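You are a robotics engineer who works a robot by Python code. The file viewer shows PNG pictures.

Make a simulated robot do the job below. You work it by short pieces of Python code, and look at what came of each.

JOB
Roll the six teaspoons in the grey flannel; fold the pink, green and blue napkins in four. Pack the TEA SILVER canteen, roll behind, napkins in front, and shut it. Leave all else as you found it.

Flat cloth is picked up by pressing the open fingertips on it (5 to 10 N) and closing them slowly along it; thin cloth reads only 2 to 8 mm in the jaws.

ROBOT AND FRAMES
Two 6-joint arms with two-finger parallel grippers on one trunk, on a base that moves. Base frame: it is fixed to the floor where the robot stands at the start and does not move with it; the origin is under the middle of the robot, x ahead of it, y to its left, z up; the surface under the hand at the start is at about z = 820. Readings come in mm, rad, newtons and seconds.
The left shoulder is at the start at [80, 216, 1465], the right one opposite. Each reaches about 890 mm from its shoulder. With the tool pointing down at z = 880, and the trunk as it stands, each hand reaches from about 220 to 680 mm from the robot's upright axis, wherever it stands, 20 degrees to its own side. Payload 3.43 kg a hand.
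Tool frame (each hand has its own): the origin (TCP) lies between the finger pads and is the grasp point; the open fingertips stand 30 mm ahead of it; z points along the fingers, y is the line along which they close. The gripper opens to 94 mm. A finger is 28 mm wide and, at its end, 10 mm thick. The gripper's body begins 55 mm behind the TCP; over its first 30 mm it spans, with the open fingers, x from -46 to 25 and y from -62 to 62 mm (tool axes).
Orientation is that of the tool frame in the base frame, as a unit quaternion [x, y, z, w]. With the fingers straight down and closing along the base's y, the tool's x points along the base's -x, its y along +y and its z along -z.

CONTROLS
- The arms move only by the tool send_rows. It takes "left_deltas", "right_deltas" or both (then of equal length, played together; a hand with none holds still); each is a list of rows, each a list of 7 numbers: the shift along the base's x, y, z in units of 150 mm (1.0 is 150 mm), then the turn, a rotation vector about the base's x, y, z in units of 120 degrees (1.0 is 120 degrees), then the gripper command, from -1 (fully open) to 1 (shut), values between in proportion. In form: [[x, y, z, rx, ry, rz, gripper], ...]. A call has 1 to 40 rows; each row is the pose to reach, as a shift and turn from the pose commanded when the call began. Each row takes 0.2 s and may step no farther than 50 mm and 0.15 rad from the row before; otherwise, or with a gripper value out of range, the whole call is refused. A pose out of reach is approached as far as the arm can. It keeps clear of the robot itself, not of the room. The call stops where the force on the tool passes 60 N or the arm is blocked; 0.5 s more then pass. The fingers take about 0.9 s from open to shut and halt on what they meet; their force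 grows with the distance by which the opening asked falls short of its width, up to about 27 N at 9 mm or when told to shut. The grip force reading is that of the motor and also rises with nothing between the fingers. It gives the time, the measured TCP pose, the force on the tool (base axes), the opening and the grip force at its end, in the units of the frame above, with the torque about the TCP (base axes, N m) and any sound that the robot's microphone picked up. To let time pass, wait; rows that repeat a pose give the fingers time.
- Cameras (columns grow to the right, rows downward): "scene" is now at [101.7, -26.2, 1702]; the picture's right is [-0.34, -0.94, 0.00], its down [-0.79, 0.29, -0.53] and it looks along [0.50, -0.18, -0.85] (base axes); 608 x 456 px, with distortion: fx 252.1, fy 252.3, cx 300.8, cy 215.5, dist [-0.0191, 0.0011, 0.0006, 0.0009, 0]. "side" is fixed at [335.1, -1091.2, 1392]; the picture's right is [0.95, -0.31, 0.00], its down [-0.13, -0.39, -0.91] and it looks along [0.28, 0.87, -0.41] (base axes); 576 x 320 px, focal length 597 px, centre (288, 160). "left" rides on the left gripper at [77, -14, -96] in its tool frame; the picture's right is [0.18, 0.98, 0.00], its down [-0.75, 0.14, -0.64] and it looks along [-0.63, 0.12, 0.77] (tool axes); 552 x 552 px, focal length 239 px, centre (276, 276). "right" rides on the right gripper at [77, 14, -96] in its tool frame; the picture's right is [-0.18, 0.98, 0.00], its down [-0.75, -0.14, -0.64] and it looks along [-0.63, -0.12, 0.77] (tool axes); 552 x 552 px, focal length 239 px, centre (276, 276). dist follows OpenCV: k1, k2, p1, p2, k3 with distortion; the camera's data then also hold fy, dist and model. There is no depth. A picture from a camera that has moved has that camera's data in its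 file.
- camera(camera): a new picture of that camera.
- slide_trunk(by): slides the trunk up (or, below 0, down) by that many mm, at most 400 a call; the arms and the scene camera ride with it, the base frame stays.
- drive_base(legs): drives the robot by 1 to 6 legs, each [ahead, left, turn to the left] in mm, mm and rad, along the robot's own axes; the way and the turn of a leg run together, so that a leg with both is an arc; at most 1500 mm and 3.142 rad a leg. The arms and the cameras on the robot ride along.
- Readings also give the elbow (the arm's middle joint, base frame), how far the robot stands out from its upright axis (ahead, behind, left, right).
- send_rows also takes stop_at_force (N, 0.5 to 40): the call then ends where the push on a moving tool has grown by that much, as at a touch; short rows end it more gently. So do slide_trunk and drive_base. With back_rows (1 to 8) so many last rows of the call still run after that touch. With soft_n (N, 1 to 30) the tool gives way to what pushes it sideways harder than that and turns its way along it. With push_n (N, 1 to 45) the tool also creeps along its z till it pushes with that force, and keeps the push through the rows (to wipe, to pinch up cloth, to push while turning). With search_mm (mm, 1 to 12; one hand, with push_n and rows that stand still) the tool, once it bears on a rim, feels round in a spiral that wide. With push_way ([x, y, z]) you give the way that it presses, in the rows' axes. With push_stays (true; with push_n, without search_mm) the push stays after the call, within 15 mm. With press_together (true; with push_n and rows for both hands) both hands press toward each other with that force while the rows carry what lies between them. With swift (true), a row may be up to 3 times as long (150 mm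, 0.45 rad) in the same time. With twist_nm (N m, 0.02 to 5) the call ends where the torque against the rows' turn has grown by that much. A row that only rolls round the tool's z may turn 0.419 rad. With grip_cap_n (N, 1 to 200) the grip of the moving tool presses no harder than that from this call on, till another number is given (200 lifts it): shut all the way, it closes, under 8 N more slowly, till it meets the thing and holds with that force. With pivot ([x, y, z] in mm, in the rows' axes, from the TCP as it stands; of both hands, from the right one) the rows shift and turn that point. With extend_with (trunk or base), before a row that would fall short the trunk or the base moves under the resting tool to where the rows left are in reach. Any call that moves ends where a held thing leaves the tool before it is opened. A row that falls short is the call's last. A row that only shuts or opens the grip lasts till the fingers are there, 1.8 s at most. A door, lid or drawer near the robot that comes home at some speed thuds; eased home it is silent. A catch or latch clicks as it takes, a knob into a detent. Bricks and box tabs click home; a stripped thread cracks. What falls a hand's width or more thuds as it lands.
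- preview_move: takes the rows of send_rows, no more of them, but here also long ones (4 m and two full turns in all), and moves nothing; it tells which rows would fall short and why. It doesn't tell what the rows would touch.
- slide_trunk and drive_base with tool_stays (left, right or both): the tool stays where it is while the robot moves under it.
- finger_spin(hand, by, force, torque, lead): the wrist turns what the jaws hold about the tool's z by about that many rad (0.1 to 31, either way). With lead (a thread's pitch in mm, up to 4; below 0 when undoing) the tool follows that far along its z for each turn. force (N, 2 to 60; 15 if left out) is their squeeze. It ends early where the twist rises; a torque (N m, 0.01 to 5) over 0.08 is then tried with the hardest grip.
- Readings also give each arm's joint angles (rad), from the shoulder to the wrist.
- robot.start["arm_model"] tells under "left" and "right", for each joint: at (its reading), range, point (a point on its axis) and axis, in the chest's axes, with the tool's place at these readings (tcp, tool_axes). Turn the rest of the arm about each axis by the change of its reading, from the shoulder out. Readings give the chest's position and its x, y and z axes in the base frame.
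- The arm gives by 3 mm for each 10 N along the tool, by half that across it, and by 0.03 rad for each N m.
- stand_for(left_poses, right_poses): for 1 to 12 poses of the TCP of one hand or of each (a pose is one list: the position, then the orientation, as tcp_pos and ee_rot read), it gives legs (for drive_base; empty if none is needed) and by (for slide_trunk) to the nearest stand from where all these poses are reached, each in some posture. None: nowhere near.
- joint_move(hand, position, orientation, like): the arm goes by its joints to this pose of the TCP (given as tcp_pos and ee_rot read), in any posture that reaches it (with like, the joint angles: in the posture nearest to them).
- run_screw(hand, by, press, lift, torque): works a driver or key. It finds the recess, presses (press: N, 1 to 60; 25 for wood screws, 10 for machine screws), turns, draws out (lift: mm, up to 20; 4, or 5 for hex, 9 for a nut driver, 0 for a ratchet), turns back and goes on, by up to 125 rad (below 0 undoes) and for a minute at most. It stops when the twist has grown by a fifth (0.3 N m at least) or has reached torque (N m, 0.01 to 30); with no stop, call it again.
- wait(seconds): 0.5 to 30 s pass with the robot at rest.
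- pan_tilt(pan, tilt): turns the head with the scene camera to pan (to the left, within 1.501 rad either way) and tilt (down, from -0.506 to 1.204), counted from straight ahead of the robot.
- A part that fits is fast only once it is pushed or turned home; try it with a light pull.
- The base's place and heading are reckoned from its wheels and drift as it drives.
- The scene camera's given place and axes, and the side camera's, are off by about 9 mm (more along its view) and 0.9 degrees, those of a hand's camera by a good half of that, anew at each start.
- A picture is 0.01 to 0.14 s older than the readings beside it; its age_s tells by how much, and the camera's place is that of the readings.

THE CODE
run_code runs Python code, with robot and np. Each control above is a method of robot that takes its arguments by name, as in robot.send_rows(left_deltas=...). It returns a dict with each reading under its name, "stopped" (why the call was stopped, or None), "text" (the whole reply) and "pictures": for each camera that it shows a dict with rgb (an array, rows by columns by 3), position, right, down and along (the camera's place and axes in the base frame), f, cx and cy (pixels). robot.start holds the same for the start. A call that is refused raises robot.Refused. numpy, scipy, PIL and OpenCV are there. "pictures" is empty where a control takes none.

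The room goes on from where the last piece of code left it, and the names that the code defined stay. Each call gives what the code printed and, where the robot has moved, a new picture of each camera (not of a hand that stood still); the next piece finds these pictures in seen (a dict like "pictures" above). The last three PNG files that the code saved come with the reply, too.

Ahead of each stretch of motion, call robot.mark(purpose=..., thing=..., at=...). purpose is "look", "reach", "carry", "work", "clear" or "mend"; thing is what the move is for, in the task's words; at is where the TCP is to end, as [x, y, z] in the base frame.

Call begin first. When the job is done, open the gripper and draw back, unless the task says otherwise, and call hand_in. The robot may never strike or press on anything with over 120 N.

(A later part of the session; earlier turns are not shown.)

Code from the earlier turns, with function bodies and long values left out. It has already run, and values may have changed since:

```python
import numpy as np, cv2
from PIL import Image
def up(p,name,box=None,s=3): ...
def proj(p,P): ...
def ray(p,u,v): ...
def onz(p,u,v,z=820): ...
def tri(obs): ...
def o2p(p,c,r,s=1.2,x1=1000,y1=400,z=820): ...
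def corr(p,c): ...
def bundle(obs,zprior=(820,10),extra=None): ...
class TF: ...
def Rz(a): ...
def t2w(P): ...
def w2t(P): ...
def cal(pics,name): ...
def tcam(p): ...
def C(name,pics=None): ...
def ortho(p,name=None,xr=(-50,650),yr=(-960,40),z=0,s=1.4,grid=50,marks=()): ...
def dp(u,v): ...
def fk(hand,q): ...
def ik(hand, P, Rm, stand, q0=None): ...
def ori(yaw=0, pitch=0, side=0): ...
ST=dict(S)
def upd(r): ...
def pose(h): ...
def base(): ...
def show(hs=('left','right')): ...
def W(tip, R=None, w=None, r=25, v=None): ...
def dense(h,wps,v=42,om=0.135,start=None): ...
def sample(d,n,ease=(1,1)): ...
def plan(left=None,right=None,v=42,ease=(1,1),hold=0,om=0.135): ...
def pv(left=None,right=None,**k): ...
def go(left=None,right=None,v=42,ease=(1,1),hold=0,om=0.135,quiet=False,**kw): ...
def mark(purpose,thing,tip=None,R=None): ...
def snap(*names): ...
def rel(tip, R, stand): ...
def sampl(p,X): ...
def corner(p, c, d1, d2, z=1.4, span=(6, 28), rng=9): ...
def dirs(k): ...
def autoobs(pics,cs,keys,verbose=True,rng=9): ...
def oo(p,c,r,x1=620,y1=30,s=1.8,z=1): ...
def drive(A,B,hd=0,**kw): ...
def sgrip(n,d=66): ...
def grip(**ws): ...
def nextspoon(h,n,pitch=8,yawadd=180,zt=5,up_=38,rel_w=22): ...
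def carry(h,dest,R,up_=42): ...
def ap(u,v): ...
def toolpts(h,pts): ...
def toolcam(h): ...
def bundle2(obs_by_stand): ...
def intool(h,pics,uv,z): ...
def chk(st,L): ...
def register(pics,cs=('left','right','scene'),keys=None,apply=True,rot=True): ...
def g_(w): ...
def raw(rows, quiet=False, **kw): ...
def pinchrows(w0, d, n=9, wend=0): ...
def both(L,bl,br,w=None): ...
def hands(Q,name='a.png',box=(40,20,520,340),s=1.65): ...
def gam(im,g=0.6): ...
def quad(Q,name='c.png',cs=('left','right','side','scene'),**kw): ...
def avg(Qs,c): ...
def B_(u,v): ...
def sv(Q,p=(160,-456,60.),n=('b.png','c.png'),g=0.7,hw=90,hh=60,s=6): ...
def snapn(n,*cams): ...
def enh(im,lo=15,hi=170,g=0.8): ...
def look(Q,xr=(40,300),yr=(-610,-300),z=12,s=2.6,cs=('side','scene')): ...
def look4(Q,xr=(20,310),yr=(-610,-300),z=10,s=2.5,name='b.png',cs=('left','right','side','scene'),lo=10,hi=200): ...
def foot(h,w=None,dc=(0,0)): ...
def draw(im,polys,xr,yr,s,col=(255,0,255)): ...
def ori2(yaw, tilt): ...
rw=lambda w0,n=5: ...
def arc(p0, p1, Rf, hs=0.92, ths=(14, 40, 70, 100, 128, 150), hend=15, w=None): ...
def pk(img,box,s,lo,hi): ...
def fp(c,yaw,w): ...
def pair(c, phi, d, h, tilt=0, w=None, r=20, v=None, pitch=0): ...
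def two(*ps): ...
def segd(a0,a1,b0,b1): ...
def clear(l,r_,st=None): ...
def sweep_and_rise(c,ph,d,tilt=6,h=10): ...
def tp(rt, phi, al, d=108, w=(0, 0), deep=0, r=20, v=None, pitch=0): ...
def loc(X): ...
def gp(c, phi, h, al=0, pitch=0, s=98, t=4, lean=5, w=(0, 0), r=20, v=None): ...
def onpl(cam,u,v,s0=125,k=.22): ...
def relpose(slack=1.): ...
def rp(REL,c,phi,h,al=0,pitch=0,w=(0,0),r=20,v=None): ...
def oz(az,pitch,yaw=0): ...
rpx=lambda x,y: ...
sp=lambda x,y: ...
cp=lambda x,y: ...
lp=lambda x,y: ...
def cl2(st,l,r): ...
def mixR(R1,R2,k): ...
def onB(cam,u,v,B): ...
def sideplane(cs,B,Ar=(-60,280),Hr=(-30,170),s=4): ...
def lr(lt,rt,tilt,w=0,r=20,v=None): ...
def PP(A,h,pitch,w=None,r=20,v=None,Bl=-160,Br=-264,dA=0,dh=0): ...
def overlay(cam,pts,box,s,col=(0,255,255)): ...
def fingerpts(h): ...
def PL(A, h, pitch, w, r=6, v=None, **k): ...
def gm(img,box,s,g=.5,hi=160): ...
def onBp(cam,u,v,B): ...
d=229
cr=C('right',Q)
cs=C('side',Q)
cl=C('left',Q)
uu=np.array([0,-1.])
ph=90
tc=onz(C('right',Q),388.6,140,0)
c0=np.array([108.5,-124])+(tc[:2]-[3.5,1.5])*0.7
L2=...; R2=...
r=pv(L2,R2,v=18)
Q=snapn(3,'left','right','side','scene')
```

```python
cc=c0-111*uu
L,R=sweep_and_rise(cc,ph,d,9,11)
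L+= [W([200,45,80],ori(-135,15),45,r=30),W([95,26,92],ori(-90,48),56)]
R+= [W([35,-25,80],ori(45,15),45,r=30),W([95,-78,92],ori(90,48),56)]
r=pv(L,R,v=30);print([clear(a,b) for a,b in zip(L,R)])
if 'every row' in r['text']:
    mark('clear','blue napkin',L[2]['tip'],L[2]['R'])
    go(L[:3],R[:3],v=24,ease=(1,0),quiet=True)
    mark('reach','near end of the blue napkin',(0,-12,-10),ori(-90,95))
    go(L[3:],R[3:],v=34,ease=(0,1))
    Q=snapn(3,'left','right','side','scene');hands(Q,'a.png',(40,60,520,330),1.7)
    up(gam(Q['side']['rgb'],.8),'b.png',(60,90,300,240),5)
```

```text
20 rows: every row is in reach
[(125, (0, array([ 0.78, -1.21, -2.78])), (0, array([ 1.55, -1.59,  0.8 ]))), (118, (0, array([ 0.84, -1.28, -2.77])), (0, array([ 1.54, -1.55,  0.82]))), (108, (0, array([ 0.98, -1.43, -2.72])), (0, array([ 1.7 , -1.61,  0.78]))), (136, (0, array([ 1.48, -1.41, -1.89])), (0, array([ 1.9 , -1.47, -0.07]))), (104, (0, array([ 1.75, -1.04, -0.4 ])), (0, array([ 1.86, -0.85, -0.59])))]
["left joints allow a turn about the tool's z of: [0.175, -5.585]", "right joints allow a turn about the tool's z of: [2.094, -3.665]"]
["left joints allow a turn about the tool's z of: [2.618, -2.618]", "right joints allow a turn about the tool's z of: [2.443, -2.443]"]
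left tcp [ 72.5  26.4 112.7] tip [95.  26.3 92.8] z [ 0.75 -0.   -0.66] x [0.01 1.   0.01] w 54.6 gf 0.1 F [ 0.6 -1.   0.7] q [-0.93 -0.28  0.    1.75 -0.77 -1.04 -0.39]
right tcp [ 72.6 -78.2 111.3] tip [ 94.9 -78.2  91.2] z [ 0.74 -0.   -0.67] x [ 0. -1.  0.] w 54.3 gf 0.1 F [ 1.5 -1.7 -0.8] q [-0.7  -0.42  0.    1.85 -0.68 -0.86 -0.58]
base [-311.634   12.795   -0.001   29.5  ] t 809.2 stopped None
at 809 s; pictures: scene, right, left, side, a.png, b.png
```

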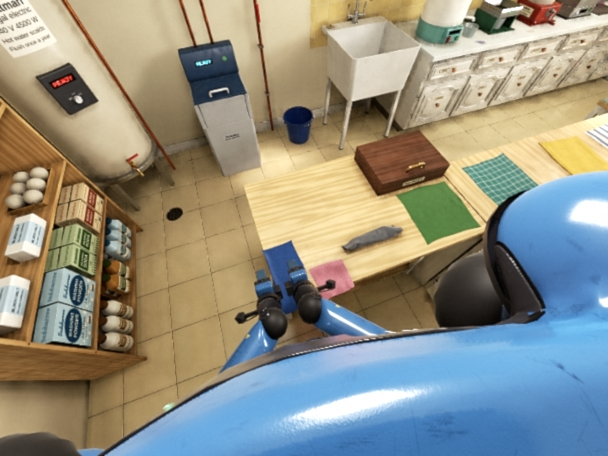

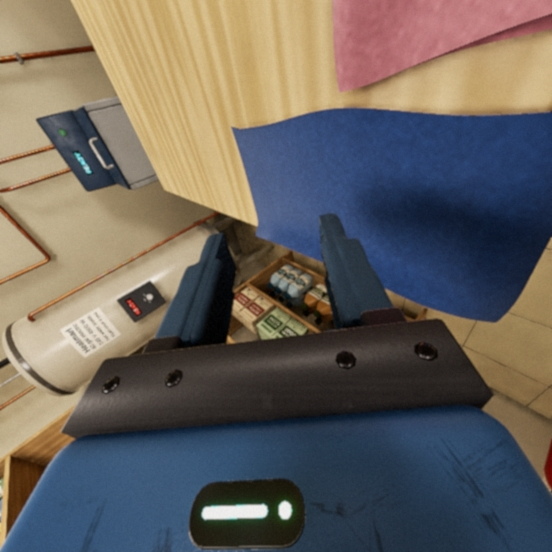

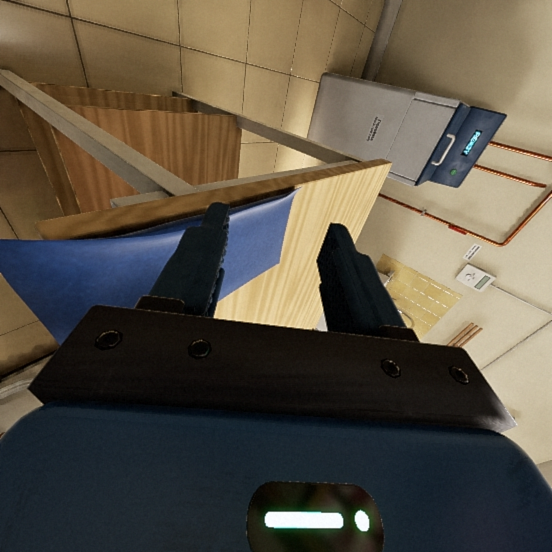

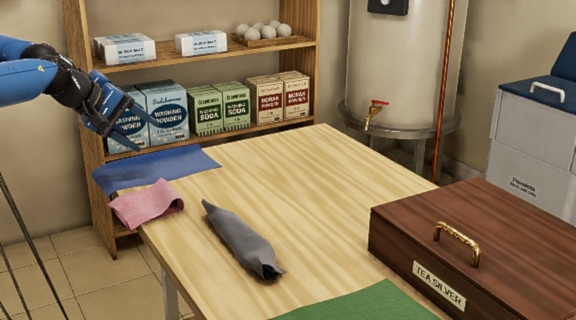

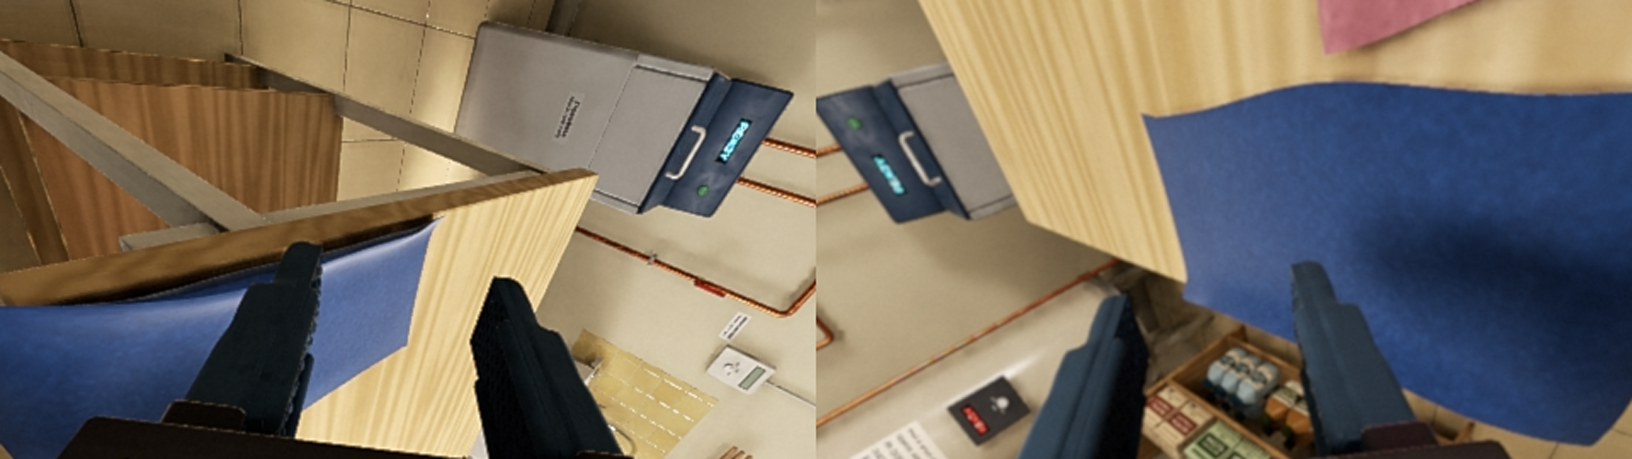

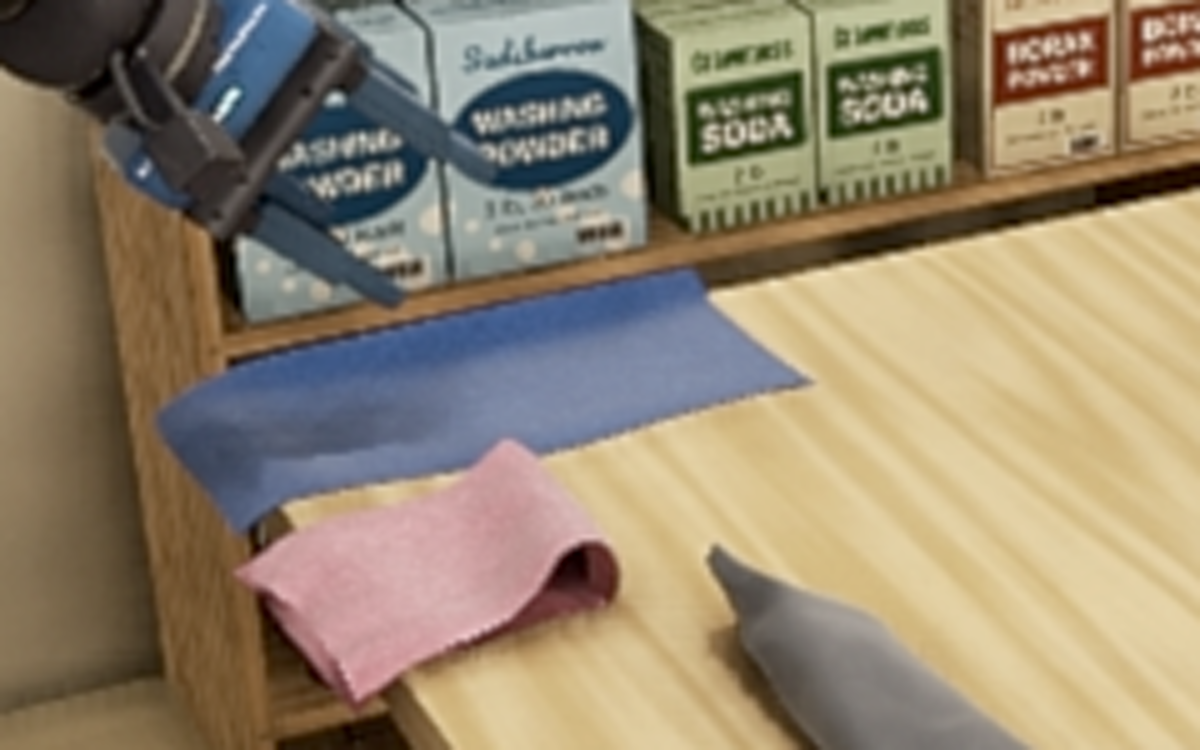

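```python
drive(-475,-25,0)
upd(robot.slide_trunk(by=-60-base()[3]));show()
Q=snapn(4,'scene','side','left','right')
hands(Q,'a.png',box=(120,60,450,340),s=2.4)
up(gam(Q['side']['rgb'],.8),'b.png',(40,120,240,250),6)
Image.fromarray(gm(Q['scene']['rgb'],(250,170,370,290),7,1,255)).save('c.png')
```

```text
[]
left tcp [-86.2 -10.7 111.4] tip [-63.9 -10.8  91.4] z [ 0.74 -0.   -0.67] x [0.01 1.   0.  ] w 54.6 gf 0.1 F [0.5 0.3 1.4] q [-0.93 -0.27  0.    1.75 -0.77 -1.04 -0.4 ]
right tcp [ -86.2 -115.   110.9] tip [ -64.  -115.    90.7] z [ 0.74  0.   -0.67] x [ 0. -1.  0.] w 54.3 gf 0.1 F [ 0.8 -0.6 -0.5] q [-0.7  -0.42  0.    1.86 -0.68 -0.86 -0.58]
base [-471.332  -25.362   -0.002   29.5  ] t 810.8 stopped None
left tcp [-89.2 -11.2  24. ] tip [-66.8 -11.3   4.1] z [ 0.75 -0.   -0.66] x [0.01 1.   0.  ] w 54.6 gf 0.0 F [-0.4 -1.1  1.5] q [-0.93 -0.27  0.    1.76 -0.76 -1.04 -0.4 ]
right tcp [ -89.4 -115.7   22.8] tip [ -67.1 -115.6    2.7] z [ 0.74  0.   -0.67] x [ 0. -1.  0.] w 54.3 gf 0.0 F [ 1.1 -0.  -1.6] q [-0.7  -0.42  0.    1.86 -0.68 -0.86 -0.58]
base [-471.863  -25.451   -0.002  -60.2  ] t 812.4 stopped None
at 812 s; pictures: scene, right, left, side, a.png, b.png, c.png
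```

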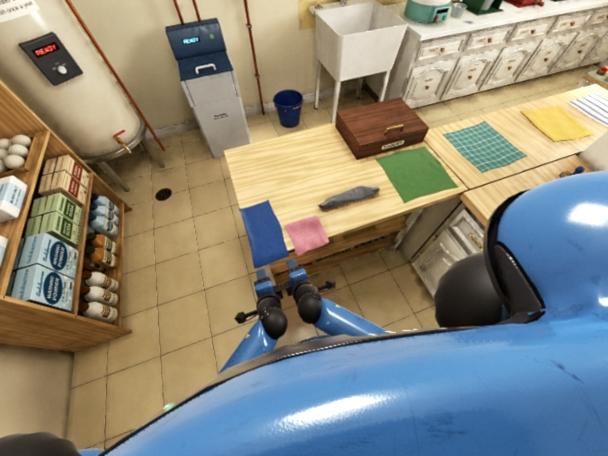

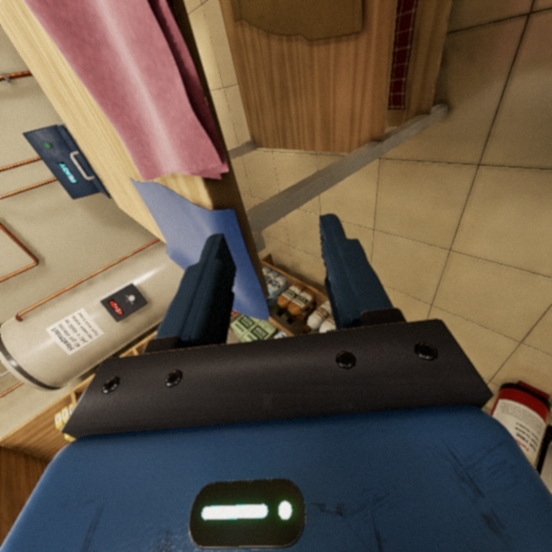

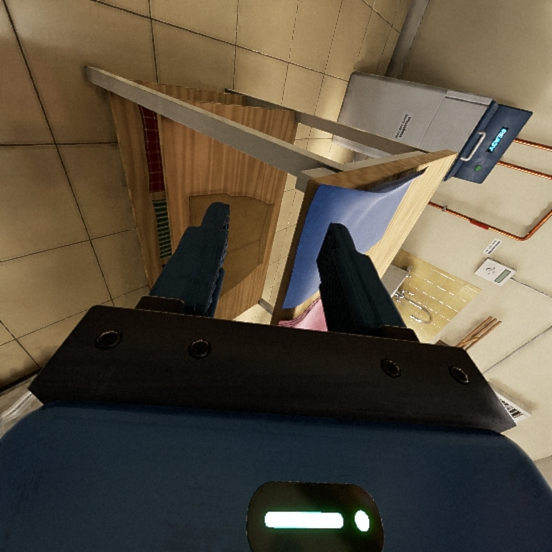

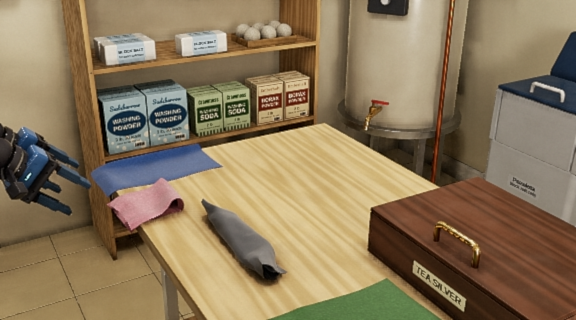

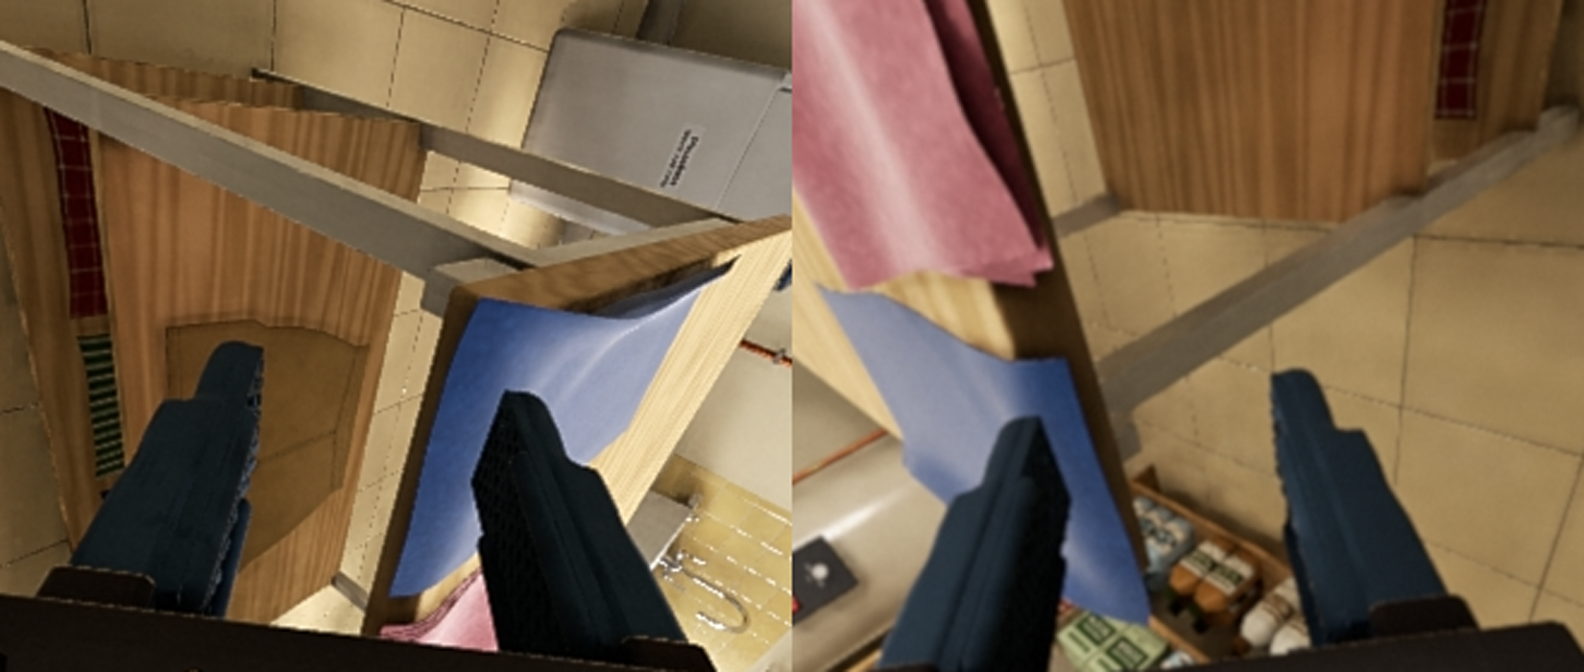

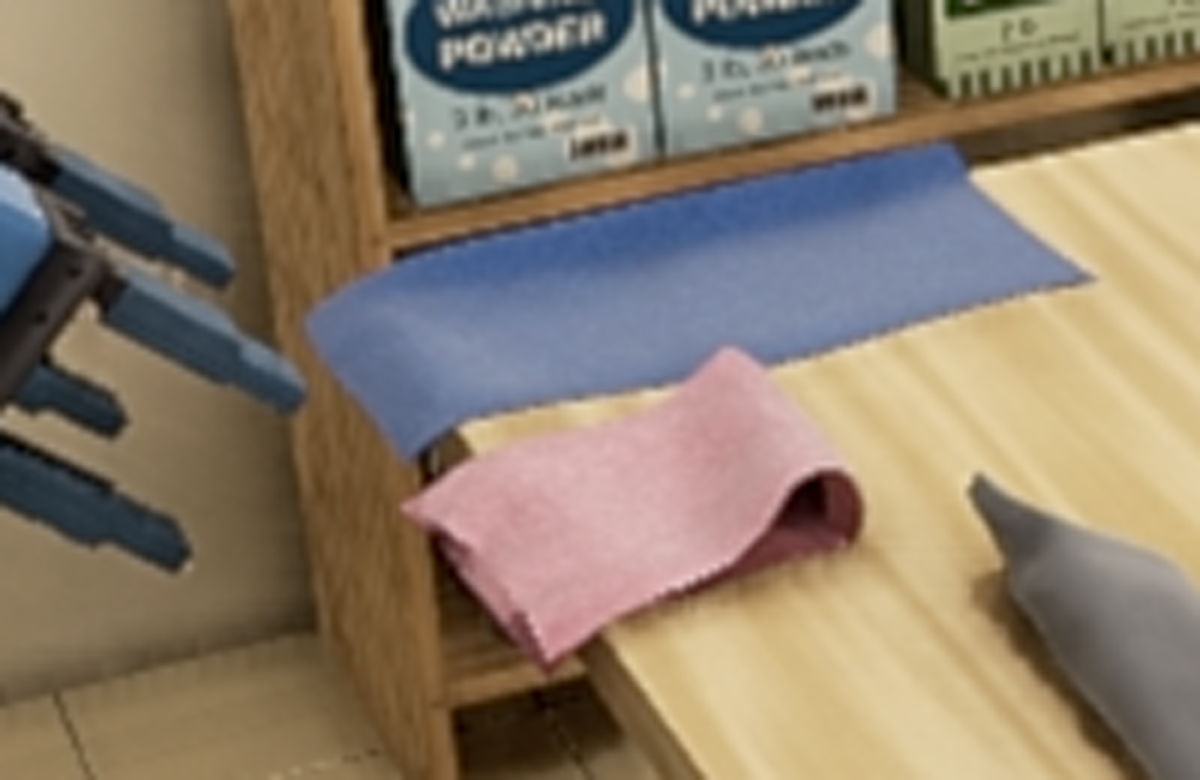

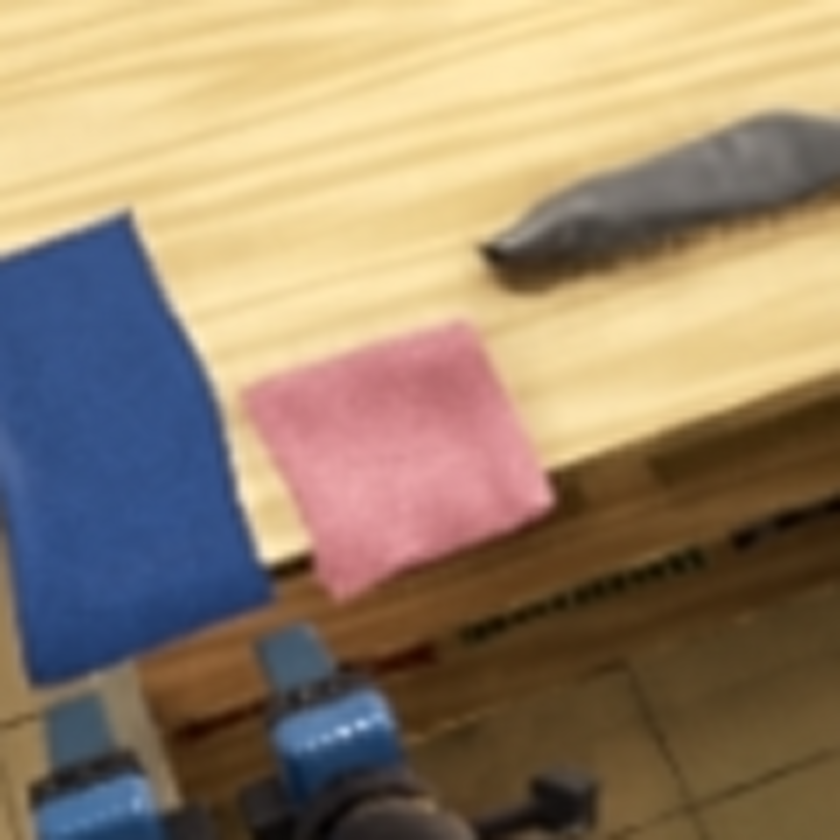

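```python
cl=C('left',Q);cr=C('right',Q);cs=C('side',Q)
hl=lambda x,y,box=(120,60),s=2.4:(box[0]+x/s,box[1]+y/s)
hr=lambda x,y,box=(120,60),s=2.4,w=792:(box[0]+(x-w)/s,box[1]+y/s)
print('fold corner',tri([(cl,*hl(479,298)),(cr,*hr(1149,620))]))
print('free corner',tri([(cl,*hl(390,597)),(cr,*hr(1064,359))]))
print('pink corner',tri([(cl,*hl(380,630)),(cr,*hr(1053,266))]))
print('side',tri([(cl,*hl(479,298)),(cs,40+303/6,120+320/6)]),tri([(cr,*hr(1064,359)),(cs,40+408/6,120+462/6)]))
# table corner bottom and top edge
print('front bottom edge', [onz(cl,*hl(*p),-27.5).round(1) for p in[(452,289),(410,460),(368,625)]],[onz(cr,*hr(*p),-27.5).round(1) for p in[(985,0),(1062,270),(1112,440)]])
print('front top edge',[onz(cr,*hr(*p),1.5).round(1) for p in[(995,295),(1008,345)]])
```

```text
fold corner (array([-13.214,   7.899,  -5.857]), [array([0.3, 0.1]), array([ 0.2, -0.1])])
free corner (array([ -13.838, -123.277,   -5.069]), [array([0.4, 0.1]), array([ 0.6, -0.2])])
pink corner (array([ -12.523, -149.746,   -8.723]), [array([-1.8, -0.5]), array([-2.9,  0.8])])
side (array([-17.987,   9.111,  -4.407]), [array([-1.2,  0.1]), array([ 0.1, -0.4])]) (array([ -15.717, -124.3  ,   -3.756]), [array([ 0.2, -0.2]), array([ 0. , -0.1])])
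front bottom edge [array([  6.2,   0.3, -27.5]), array([  8.9, -72.1, -27.5]), array([  11.7, -184.4,  -27.5])] [array([  10.8, -209.7,  -27.5]), array([  11.6, -140.1,  -27.5]), array([ 11.1, -70.7, -27.5])]
front top edge [array([   5.4, -143.3,    1.5]), array([   9.9, -125.9,    1.5])]
at 812 s; pictures: none, as the robot has not moved
```

```python
K=dict(Bl=-6.5,Br=-110.5)
mark('reach','near end of the blue napkin',(0,-6.5,3),ori(-90,93))
L,R=two(PL(-52,-24,62,46,r=12,**K),PL(-26,-21,80,42,r=10,v=18,**K),PL(1,-16,92,38,r=4,v=12,**K),PL(1,-4,93,26,v=6,**K))
r=pv(L,R)
if 'every row' in r['text']:
    go(L,R)
    Q=snapn(4,'scene','side','left','right')
    Image.fromarray(np.hstack([gm(Q['left']['rgb'],(215,185,325,330),6,.6,160),gm(Q['right']['rgb'],(235,185,345,330),6,.6,180)])).save('a.png')
    up(gam(Q['side']['rgb'],.8),'b.png',(40,130,200,240),7)
```

```text
9 rows: every row is in reach
["left joints allow a turn about the tool's z of: [2.793, -2.094]", "right joints allow a turn about the tool's z of: [2.094, -2.967]"]
left tcp [-29.4  -6.7   6.4] tip [ 0.6 -6.7  7.9] z [1.   0.   0.05] x [-0.  1.  0.] w 25.5 gf 0.0 F [0.1 0.7 2.3] q [-0.89 -0.04  0.    0.94 -2.07 -1.09  0.8 ]
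right tcp [ -29.6 -110.8    7.2] tip [   0.3 -110.7    8.8] z [1.   0.   0.05] x [ 0. -1.  0.] w 26.3 gf 0.0 F [ 3.7 -0.7 -0.9] q [-0.69 -0.16  0.    1.07 -2.25 -0.96  0.91]
base [-474.091  -22.513    0.001  -60.2  ] t 814.7 stopped None
at 815 s; pictures: scene, right, left, side, a.png, b.png
```

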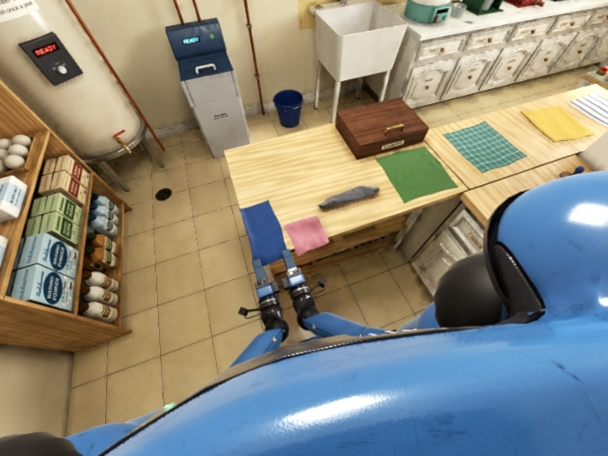

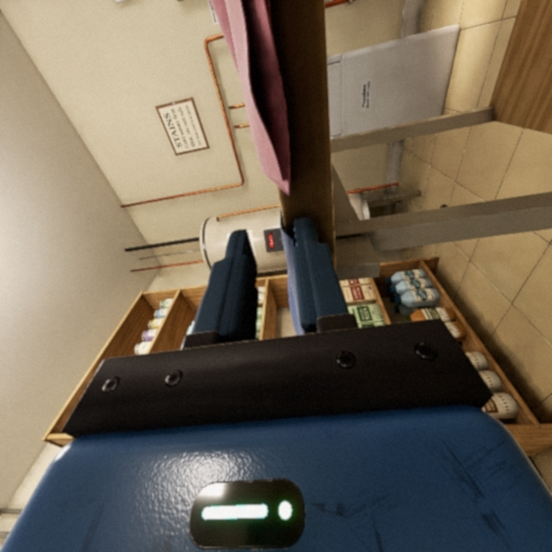

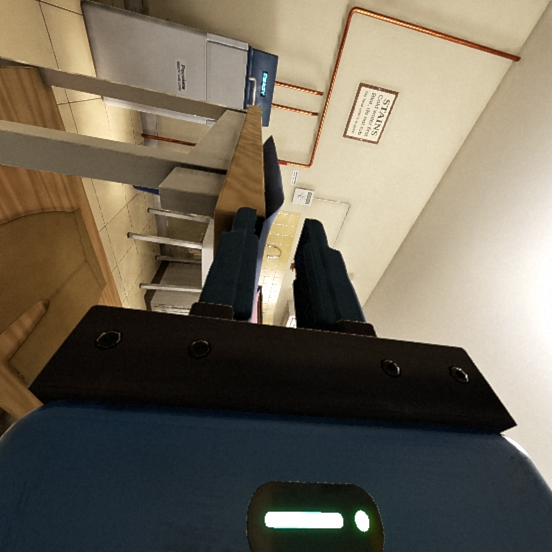

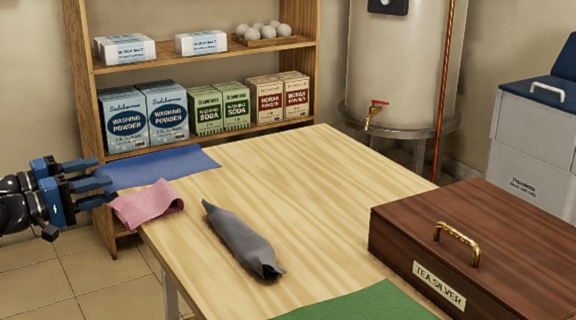

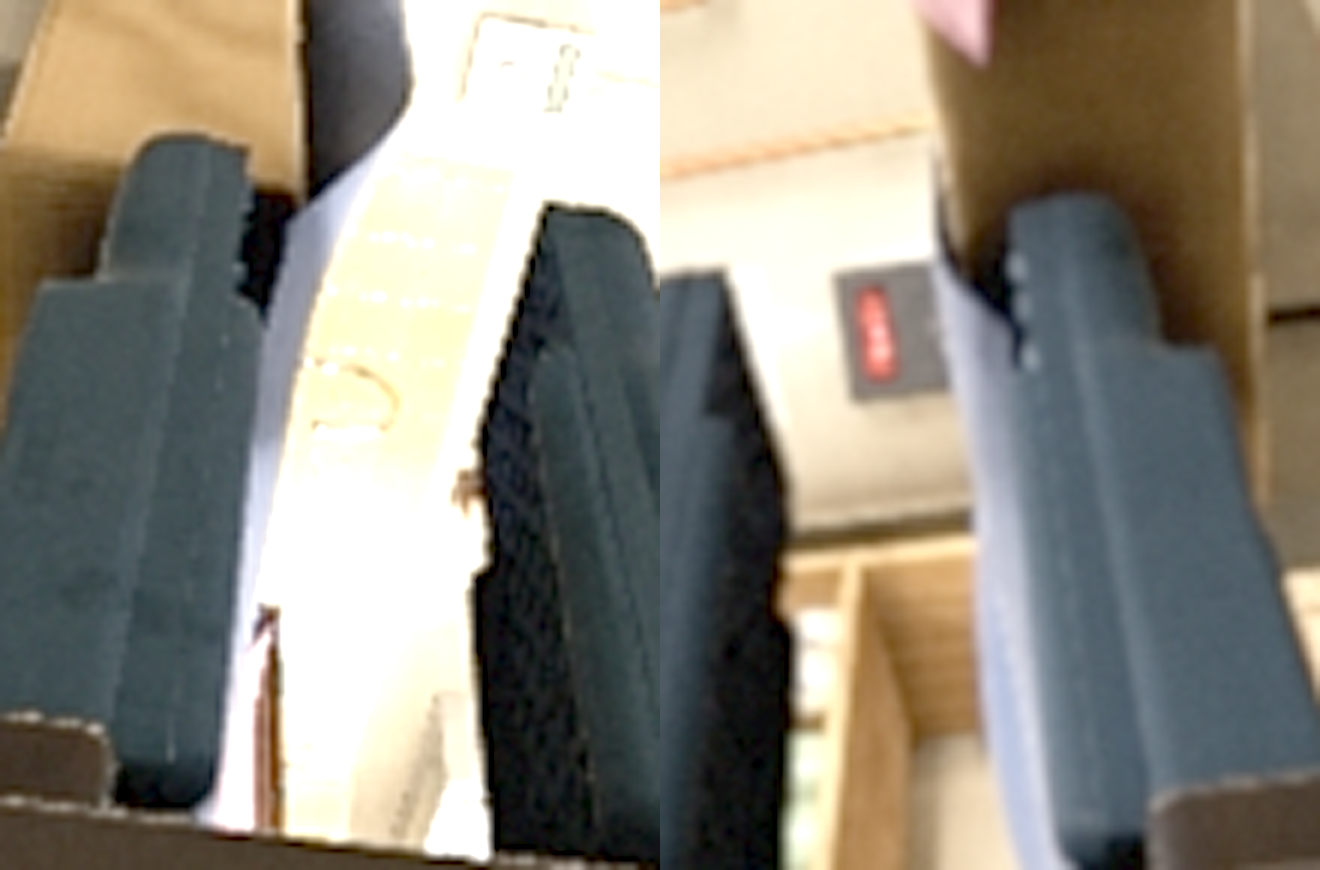

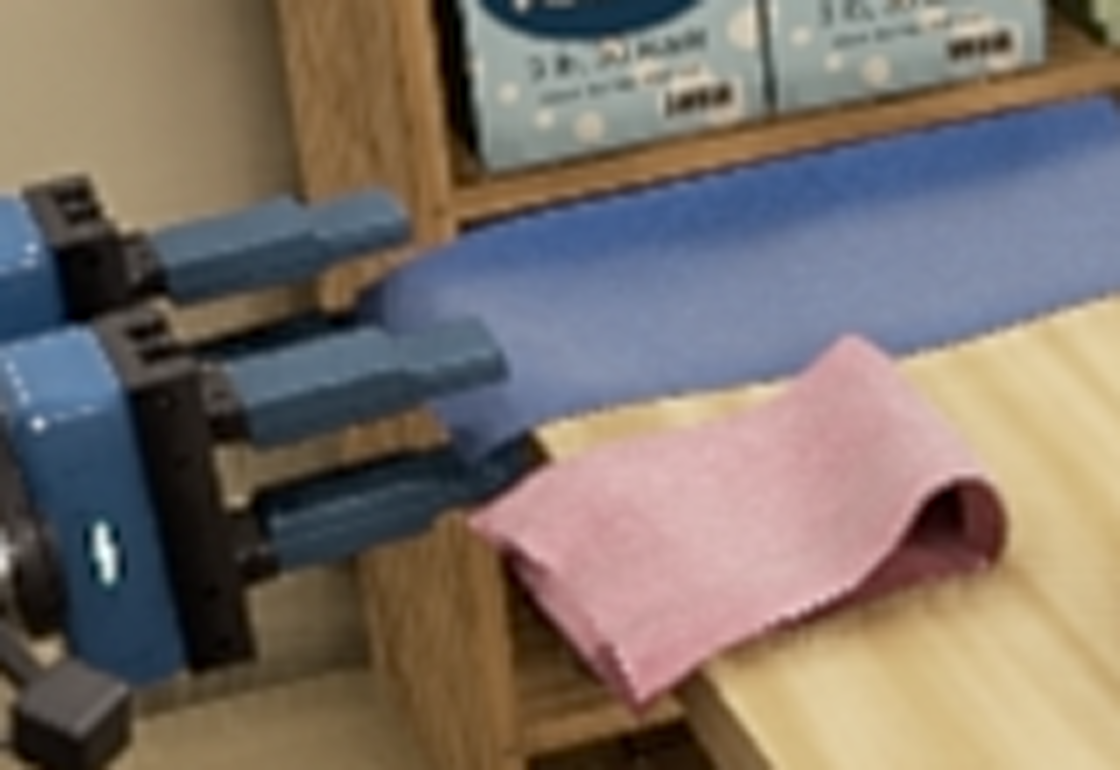

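```python
raw({'left':[(0,0,-3.5,0)]*2,'right':[(0,0,-4.5,0)]*2})
REL=relpose(0.5);print(REL[0].round(1))
Bc=-61
if min(ST['left_width'],ST['right_width'])>1.5:
    mark('work','fold the blue napkin in four',(-36,Bc,258),ori(-90,47))
    L,R=two(rp(REL,(-3,-59),0,14,0,91,r=4,v=6),rp(REL,(-10,-60),0,90,0,78,r=30,v=30),rp(REL,(-22,Bc),0,205,0,58,r=30,v=30),rp(REL,(-35,Bc),0,257,0,47,v=18))
    r=pv(L,R)
    if 'every row' in r['text']:
        go(L,R)
Q=snapn(3,'scene','side','left','right')
hands(Q,'a.png',box=(40,20,520,400),s=1.6)
Image.fromarray(sideplane(C('side',Q),-120,(-120,200),(-60,290),2.5)).save('b.png')
```

```text
left tcp [-29.5  -6.5   3.1] tip [ 0.4 -6.4  4.6] z [1.   0.   0.05] x [-0.  1.  0.] w 2.1 gf 27.3 F [0.8 0.4 2.8] q [-0.89 -0.03  0.    0.92 -2.08 -1.1   0.82]
right tcp [ -29.  -110.7    2.9] tip [   1.  -110.6    4.5] z [1.   0.   0.05] x [ 0. -1.  0.] w 2.1 gf 27.2 F [ 3.8 -0.5  0. ] q [-0.69 -0.15  0.    1.04 -2.26 -0.97  0.93]
base [-473.994  -22.534    0.001  -60.2  ] t 815.4 stopped None
[-103.7   -0.     0.4]
14 rows: every row is in reach
["left joints allow a turn about the tool's z of: [1.92, -2.443]", "right joints allow a turn about the tool's z of: [2.443, -1.745]"]
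left tcp [-58.   -9.6 277.8] tip [-36.   -9.6 257.4] z [ 0.73  0.   -0.68] x [-0.  1.  0.] w 2.1 gf 27.0 F [ 0.2 -0.6  0.4] q [-0.83 -0.05  0.    2.4  -0.58 -1.7  -1.01]
right tcp [ -57.7 -112.4  276.7] tip [ -35.6 -112.3  256.4] z [ 0.74  0.   -0.68] x [ 0. -1. -0.] w 2.1 gf 27.3 F [ 1.4 -0.8 -1.2] q [-0.61 -0.19  0.    2.52 -0.44 -1.6  -1.14]
base [-473.994  -22.534    0.001  -60.2  ] t 818.7 stopped None
at 821 s; pictures: scene, right, left, side, a.png, b.png
```

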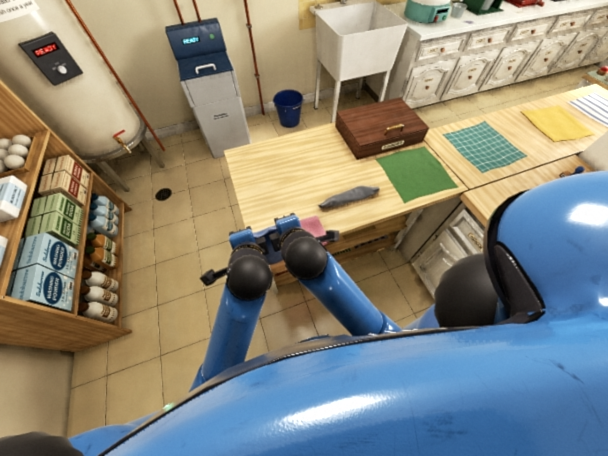

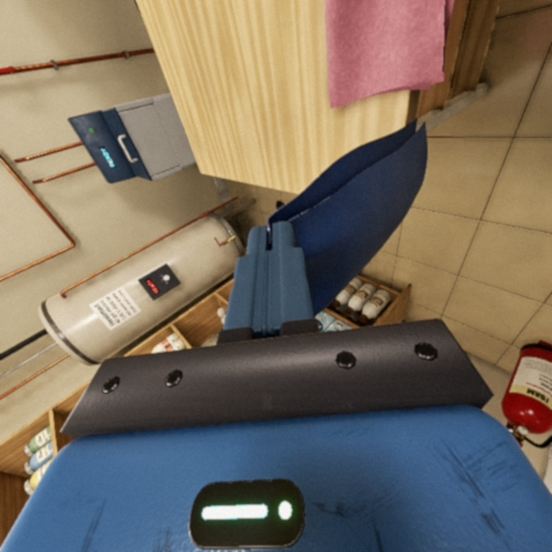

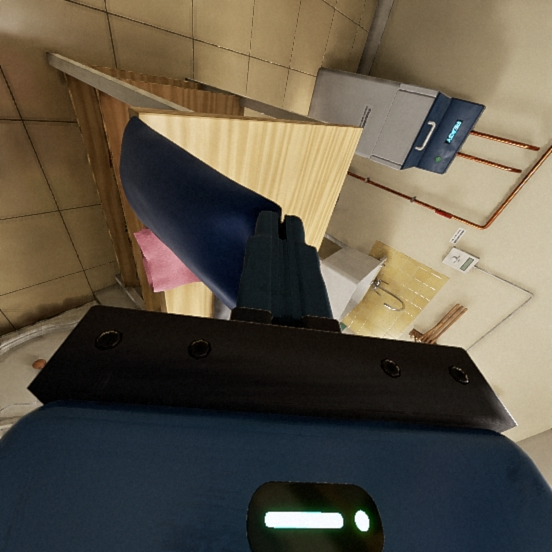

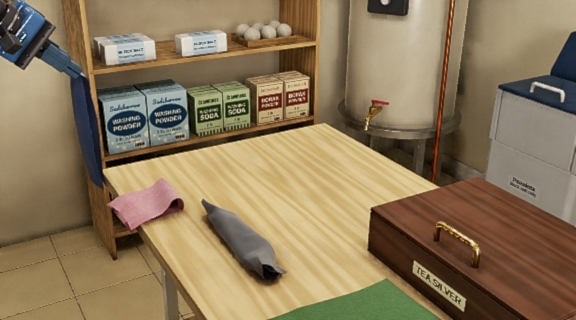

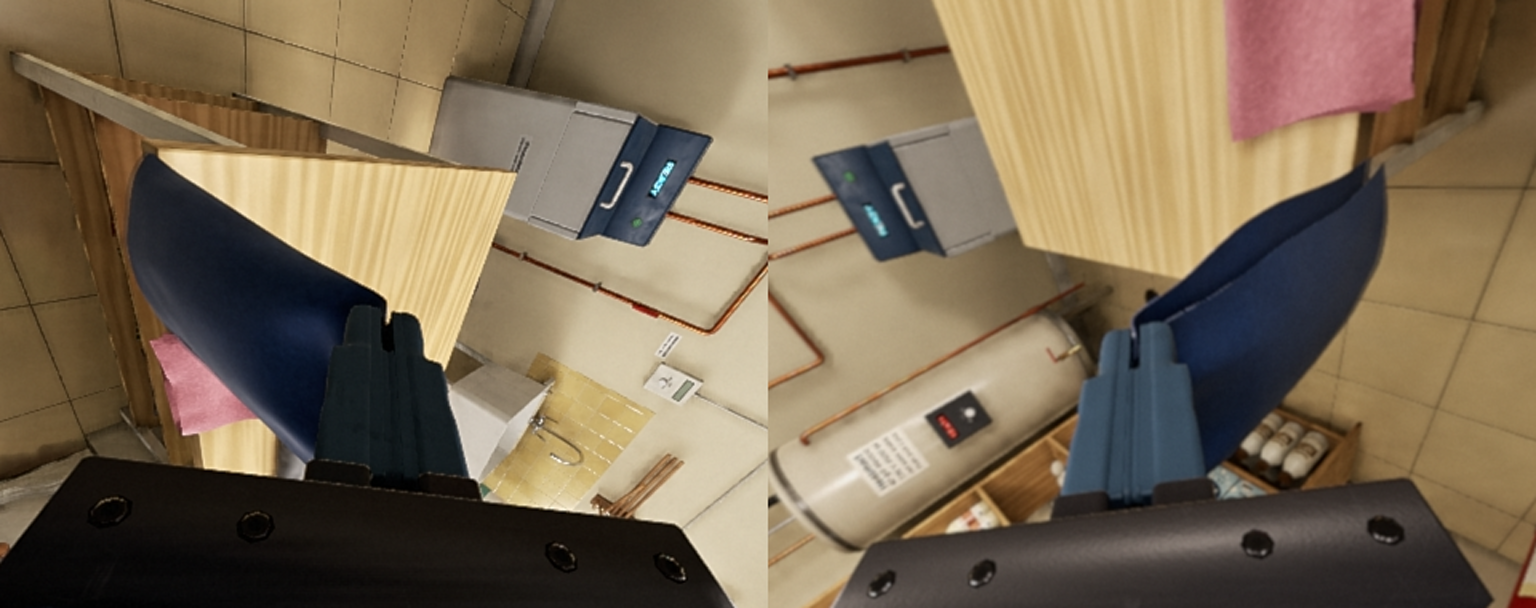

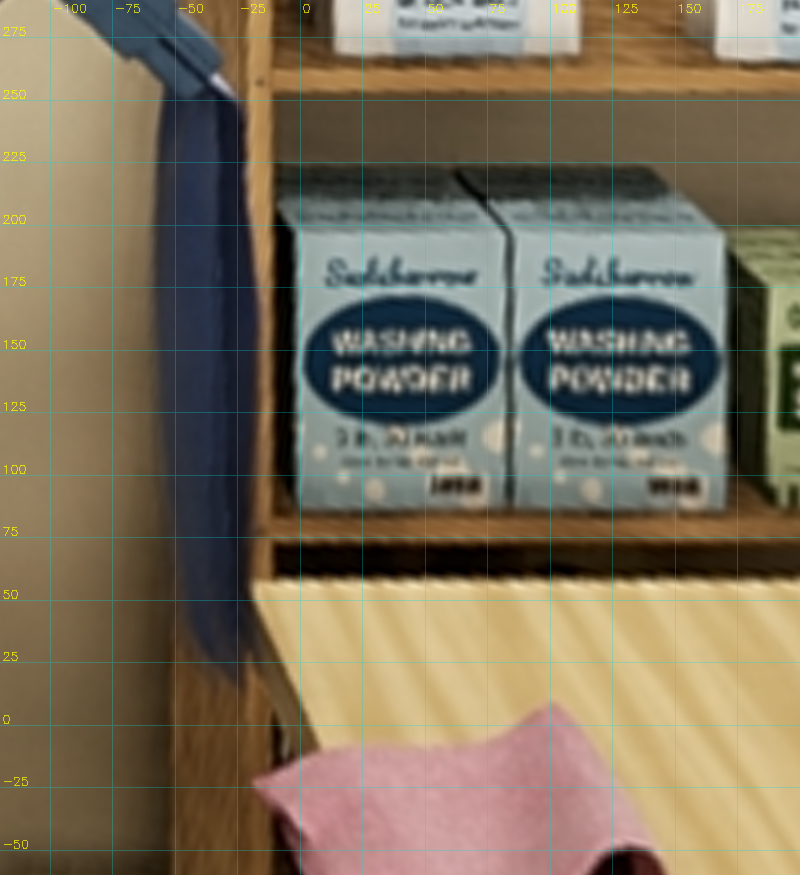

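```python
Bc=-65
mark('work','fold the blue napkin in four',(192,Bc,34),ori(-90,35))
L,R=two(rp(REL,(-33,Bc),0,186,0,46,r=25,v=26),rp(REL,(45,Bc),0,168,0,44,r=30,v=24),rp(REL,(102,Bc),0,135,0,42,r=25,v=22),rp(REL,(136,Bc),0,84,0,40,r=20,v=22),rp(REL,(168,Bc),0,42,0,36,r=12,v=18),rp(REL,(193,Bc),0,34,0,35,v=10))
r=pv(L,R)
if 'every row' in r['text']:
    go(L,R)
Q=snapn(3,'scene','side','left','right')
hands(Q,'a.png',box=(0,60,552,400),s=1.4)
Image.fromarray(np.hstack([sideplane(C('side',Q),-128,(-60,220),(-40,130),2.8),sideplane(C('side',Q),-2,(-60,220),(-80,90),2.8)])).save('b.png')
Image.fromarray(gm(Q['scene']['rgb'],(220,180,340,300),7,1,255)).save('c.png')
```

```text
19 rows: every row is in reach
["left joints allow a turn about the tool's z of: [1.92, -2.443]", "right joints allow a turn about the tool's z of: [2.618, -1.745]"]
left tcp [176.6 -13.2  58.3] tip [193.9 -13.3  33.7] z [ 0.57 -0.   -0.82] x [-0.    1.   -0.01] w 2.1 gf 27.0 F [-0.8 -0.   0.8] q [-0.42  0.4   0.    1.16 -0.28 -1.01 -1.07]
right tcp [ 176.2 -117.3   58.6] tip [ 193.3 -117.3   34. ] z [ 0.57 -0.   -0.82] x [ 0. -1.  0.] w 2.1 gf 27.4 F [ 0.  -0.7 -0.8] q [-0.27  0.32  0.    1.29 -0.18 -1.02 -1.26]
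base [-474.091  -22.513    0.001  -60.2  ] t 824.9 stopped None
at 825 s; pictures: scene, right, left, side, a.png, b.png, c.png
```

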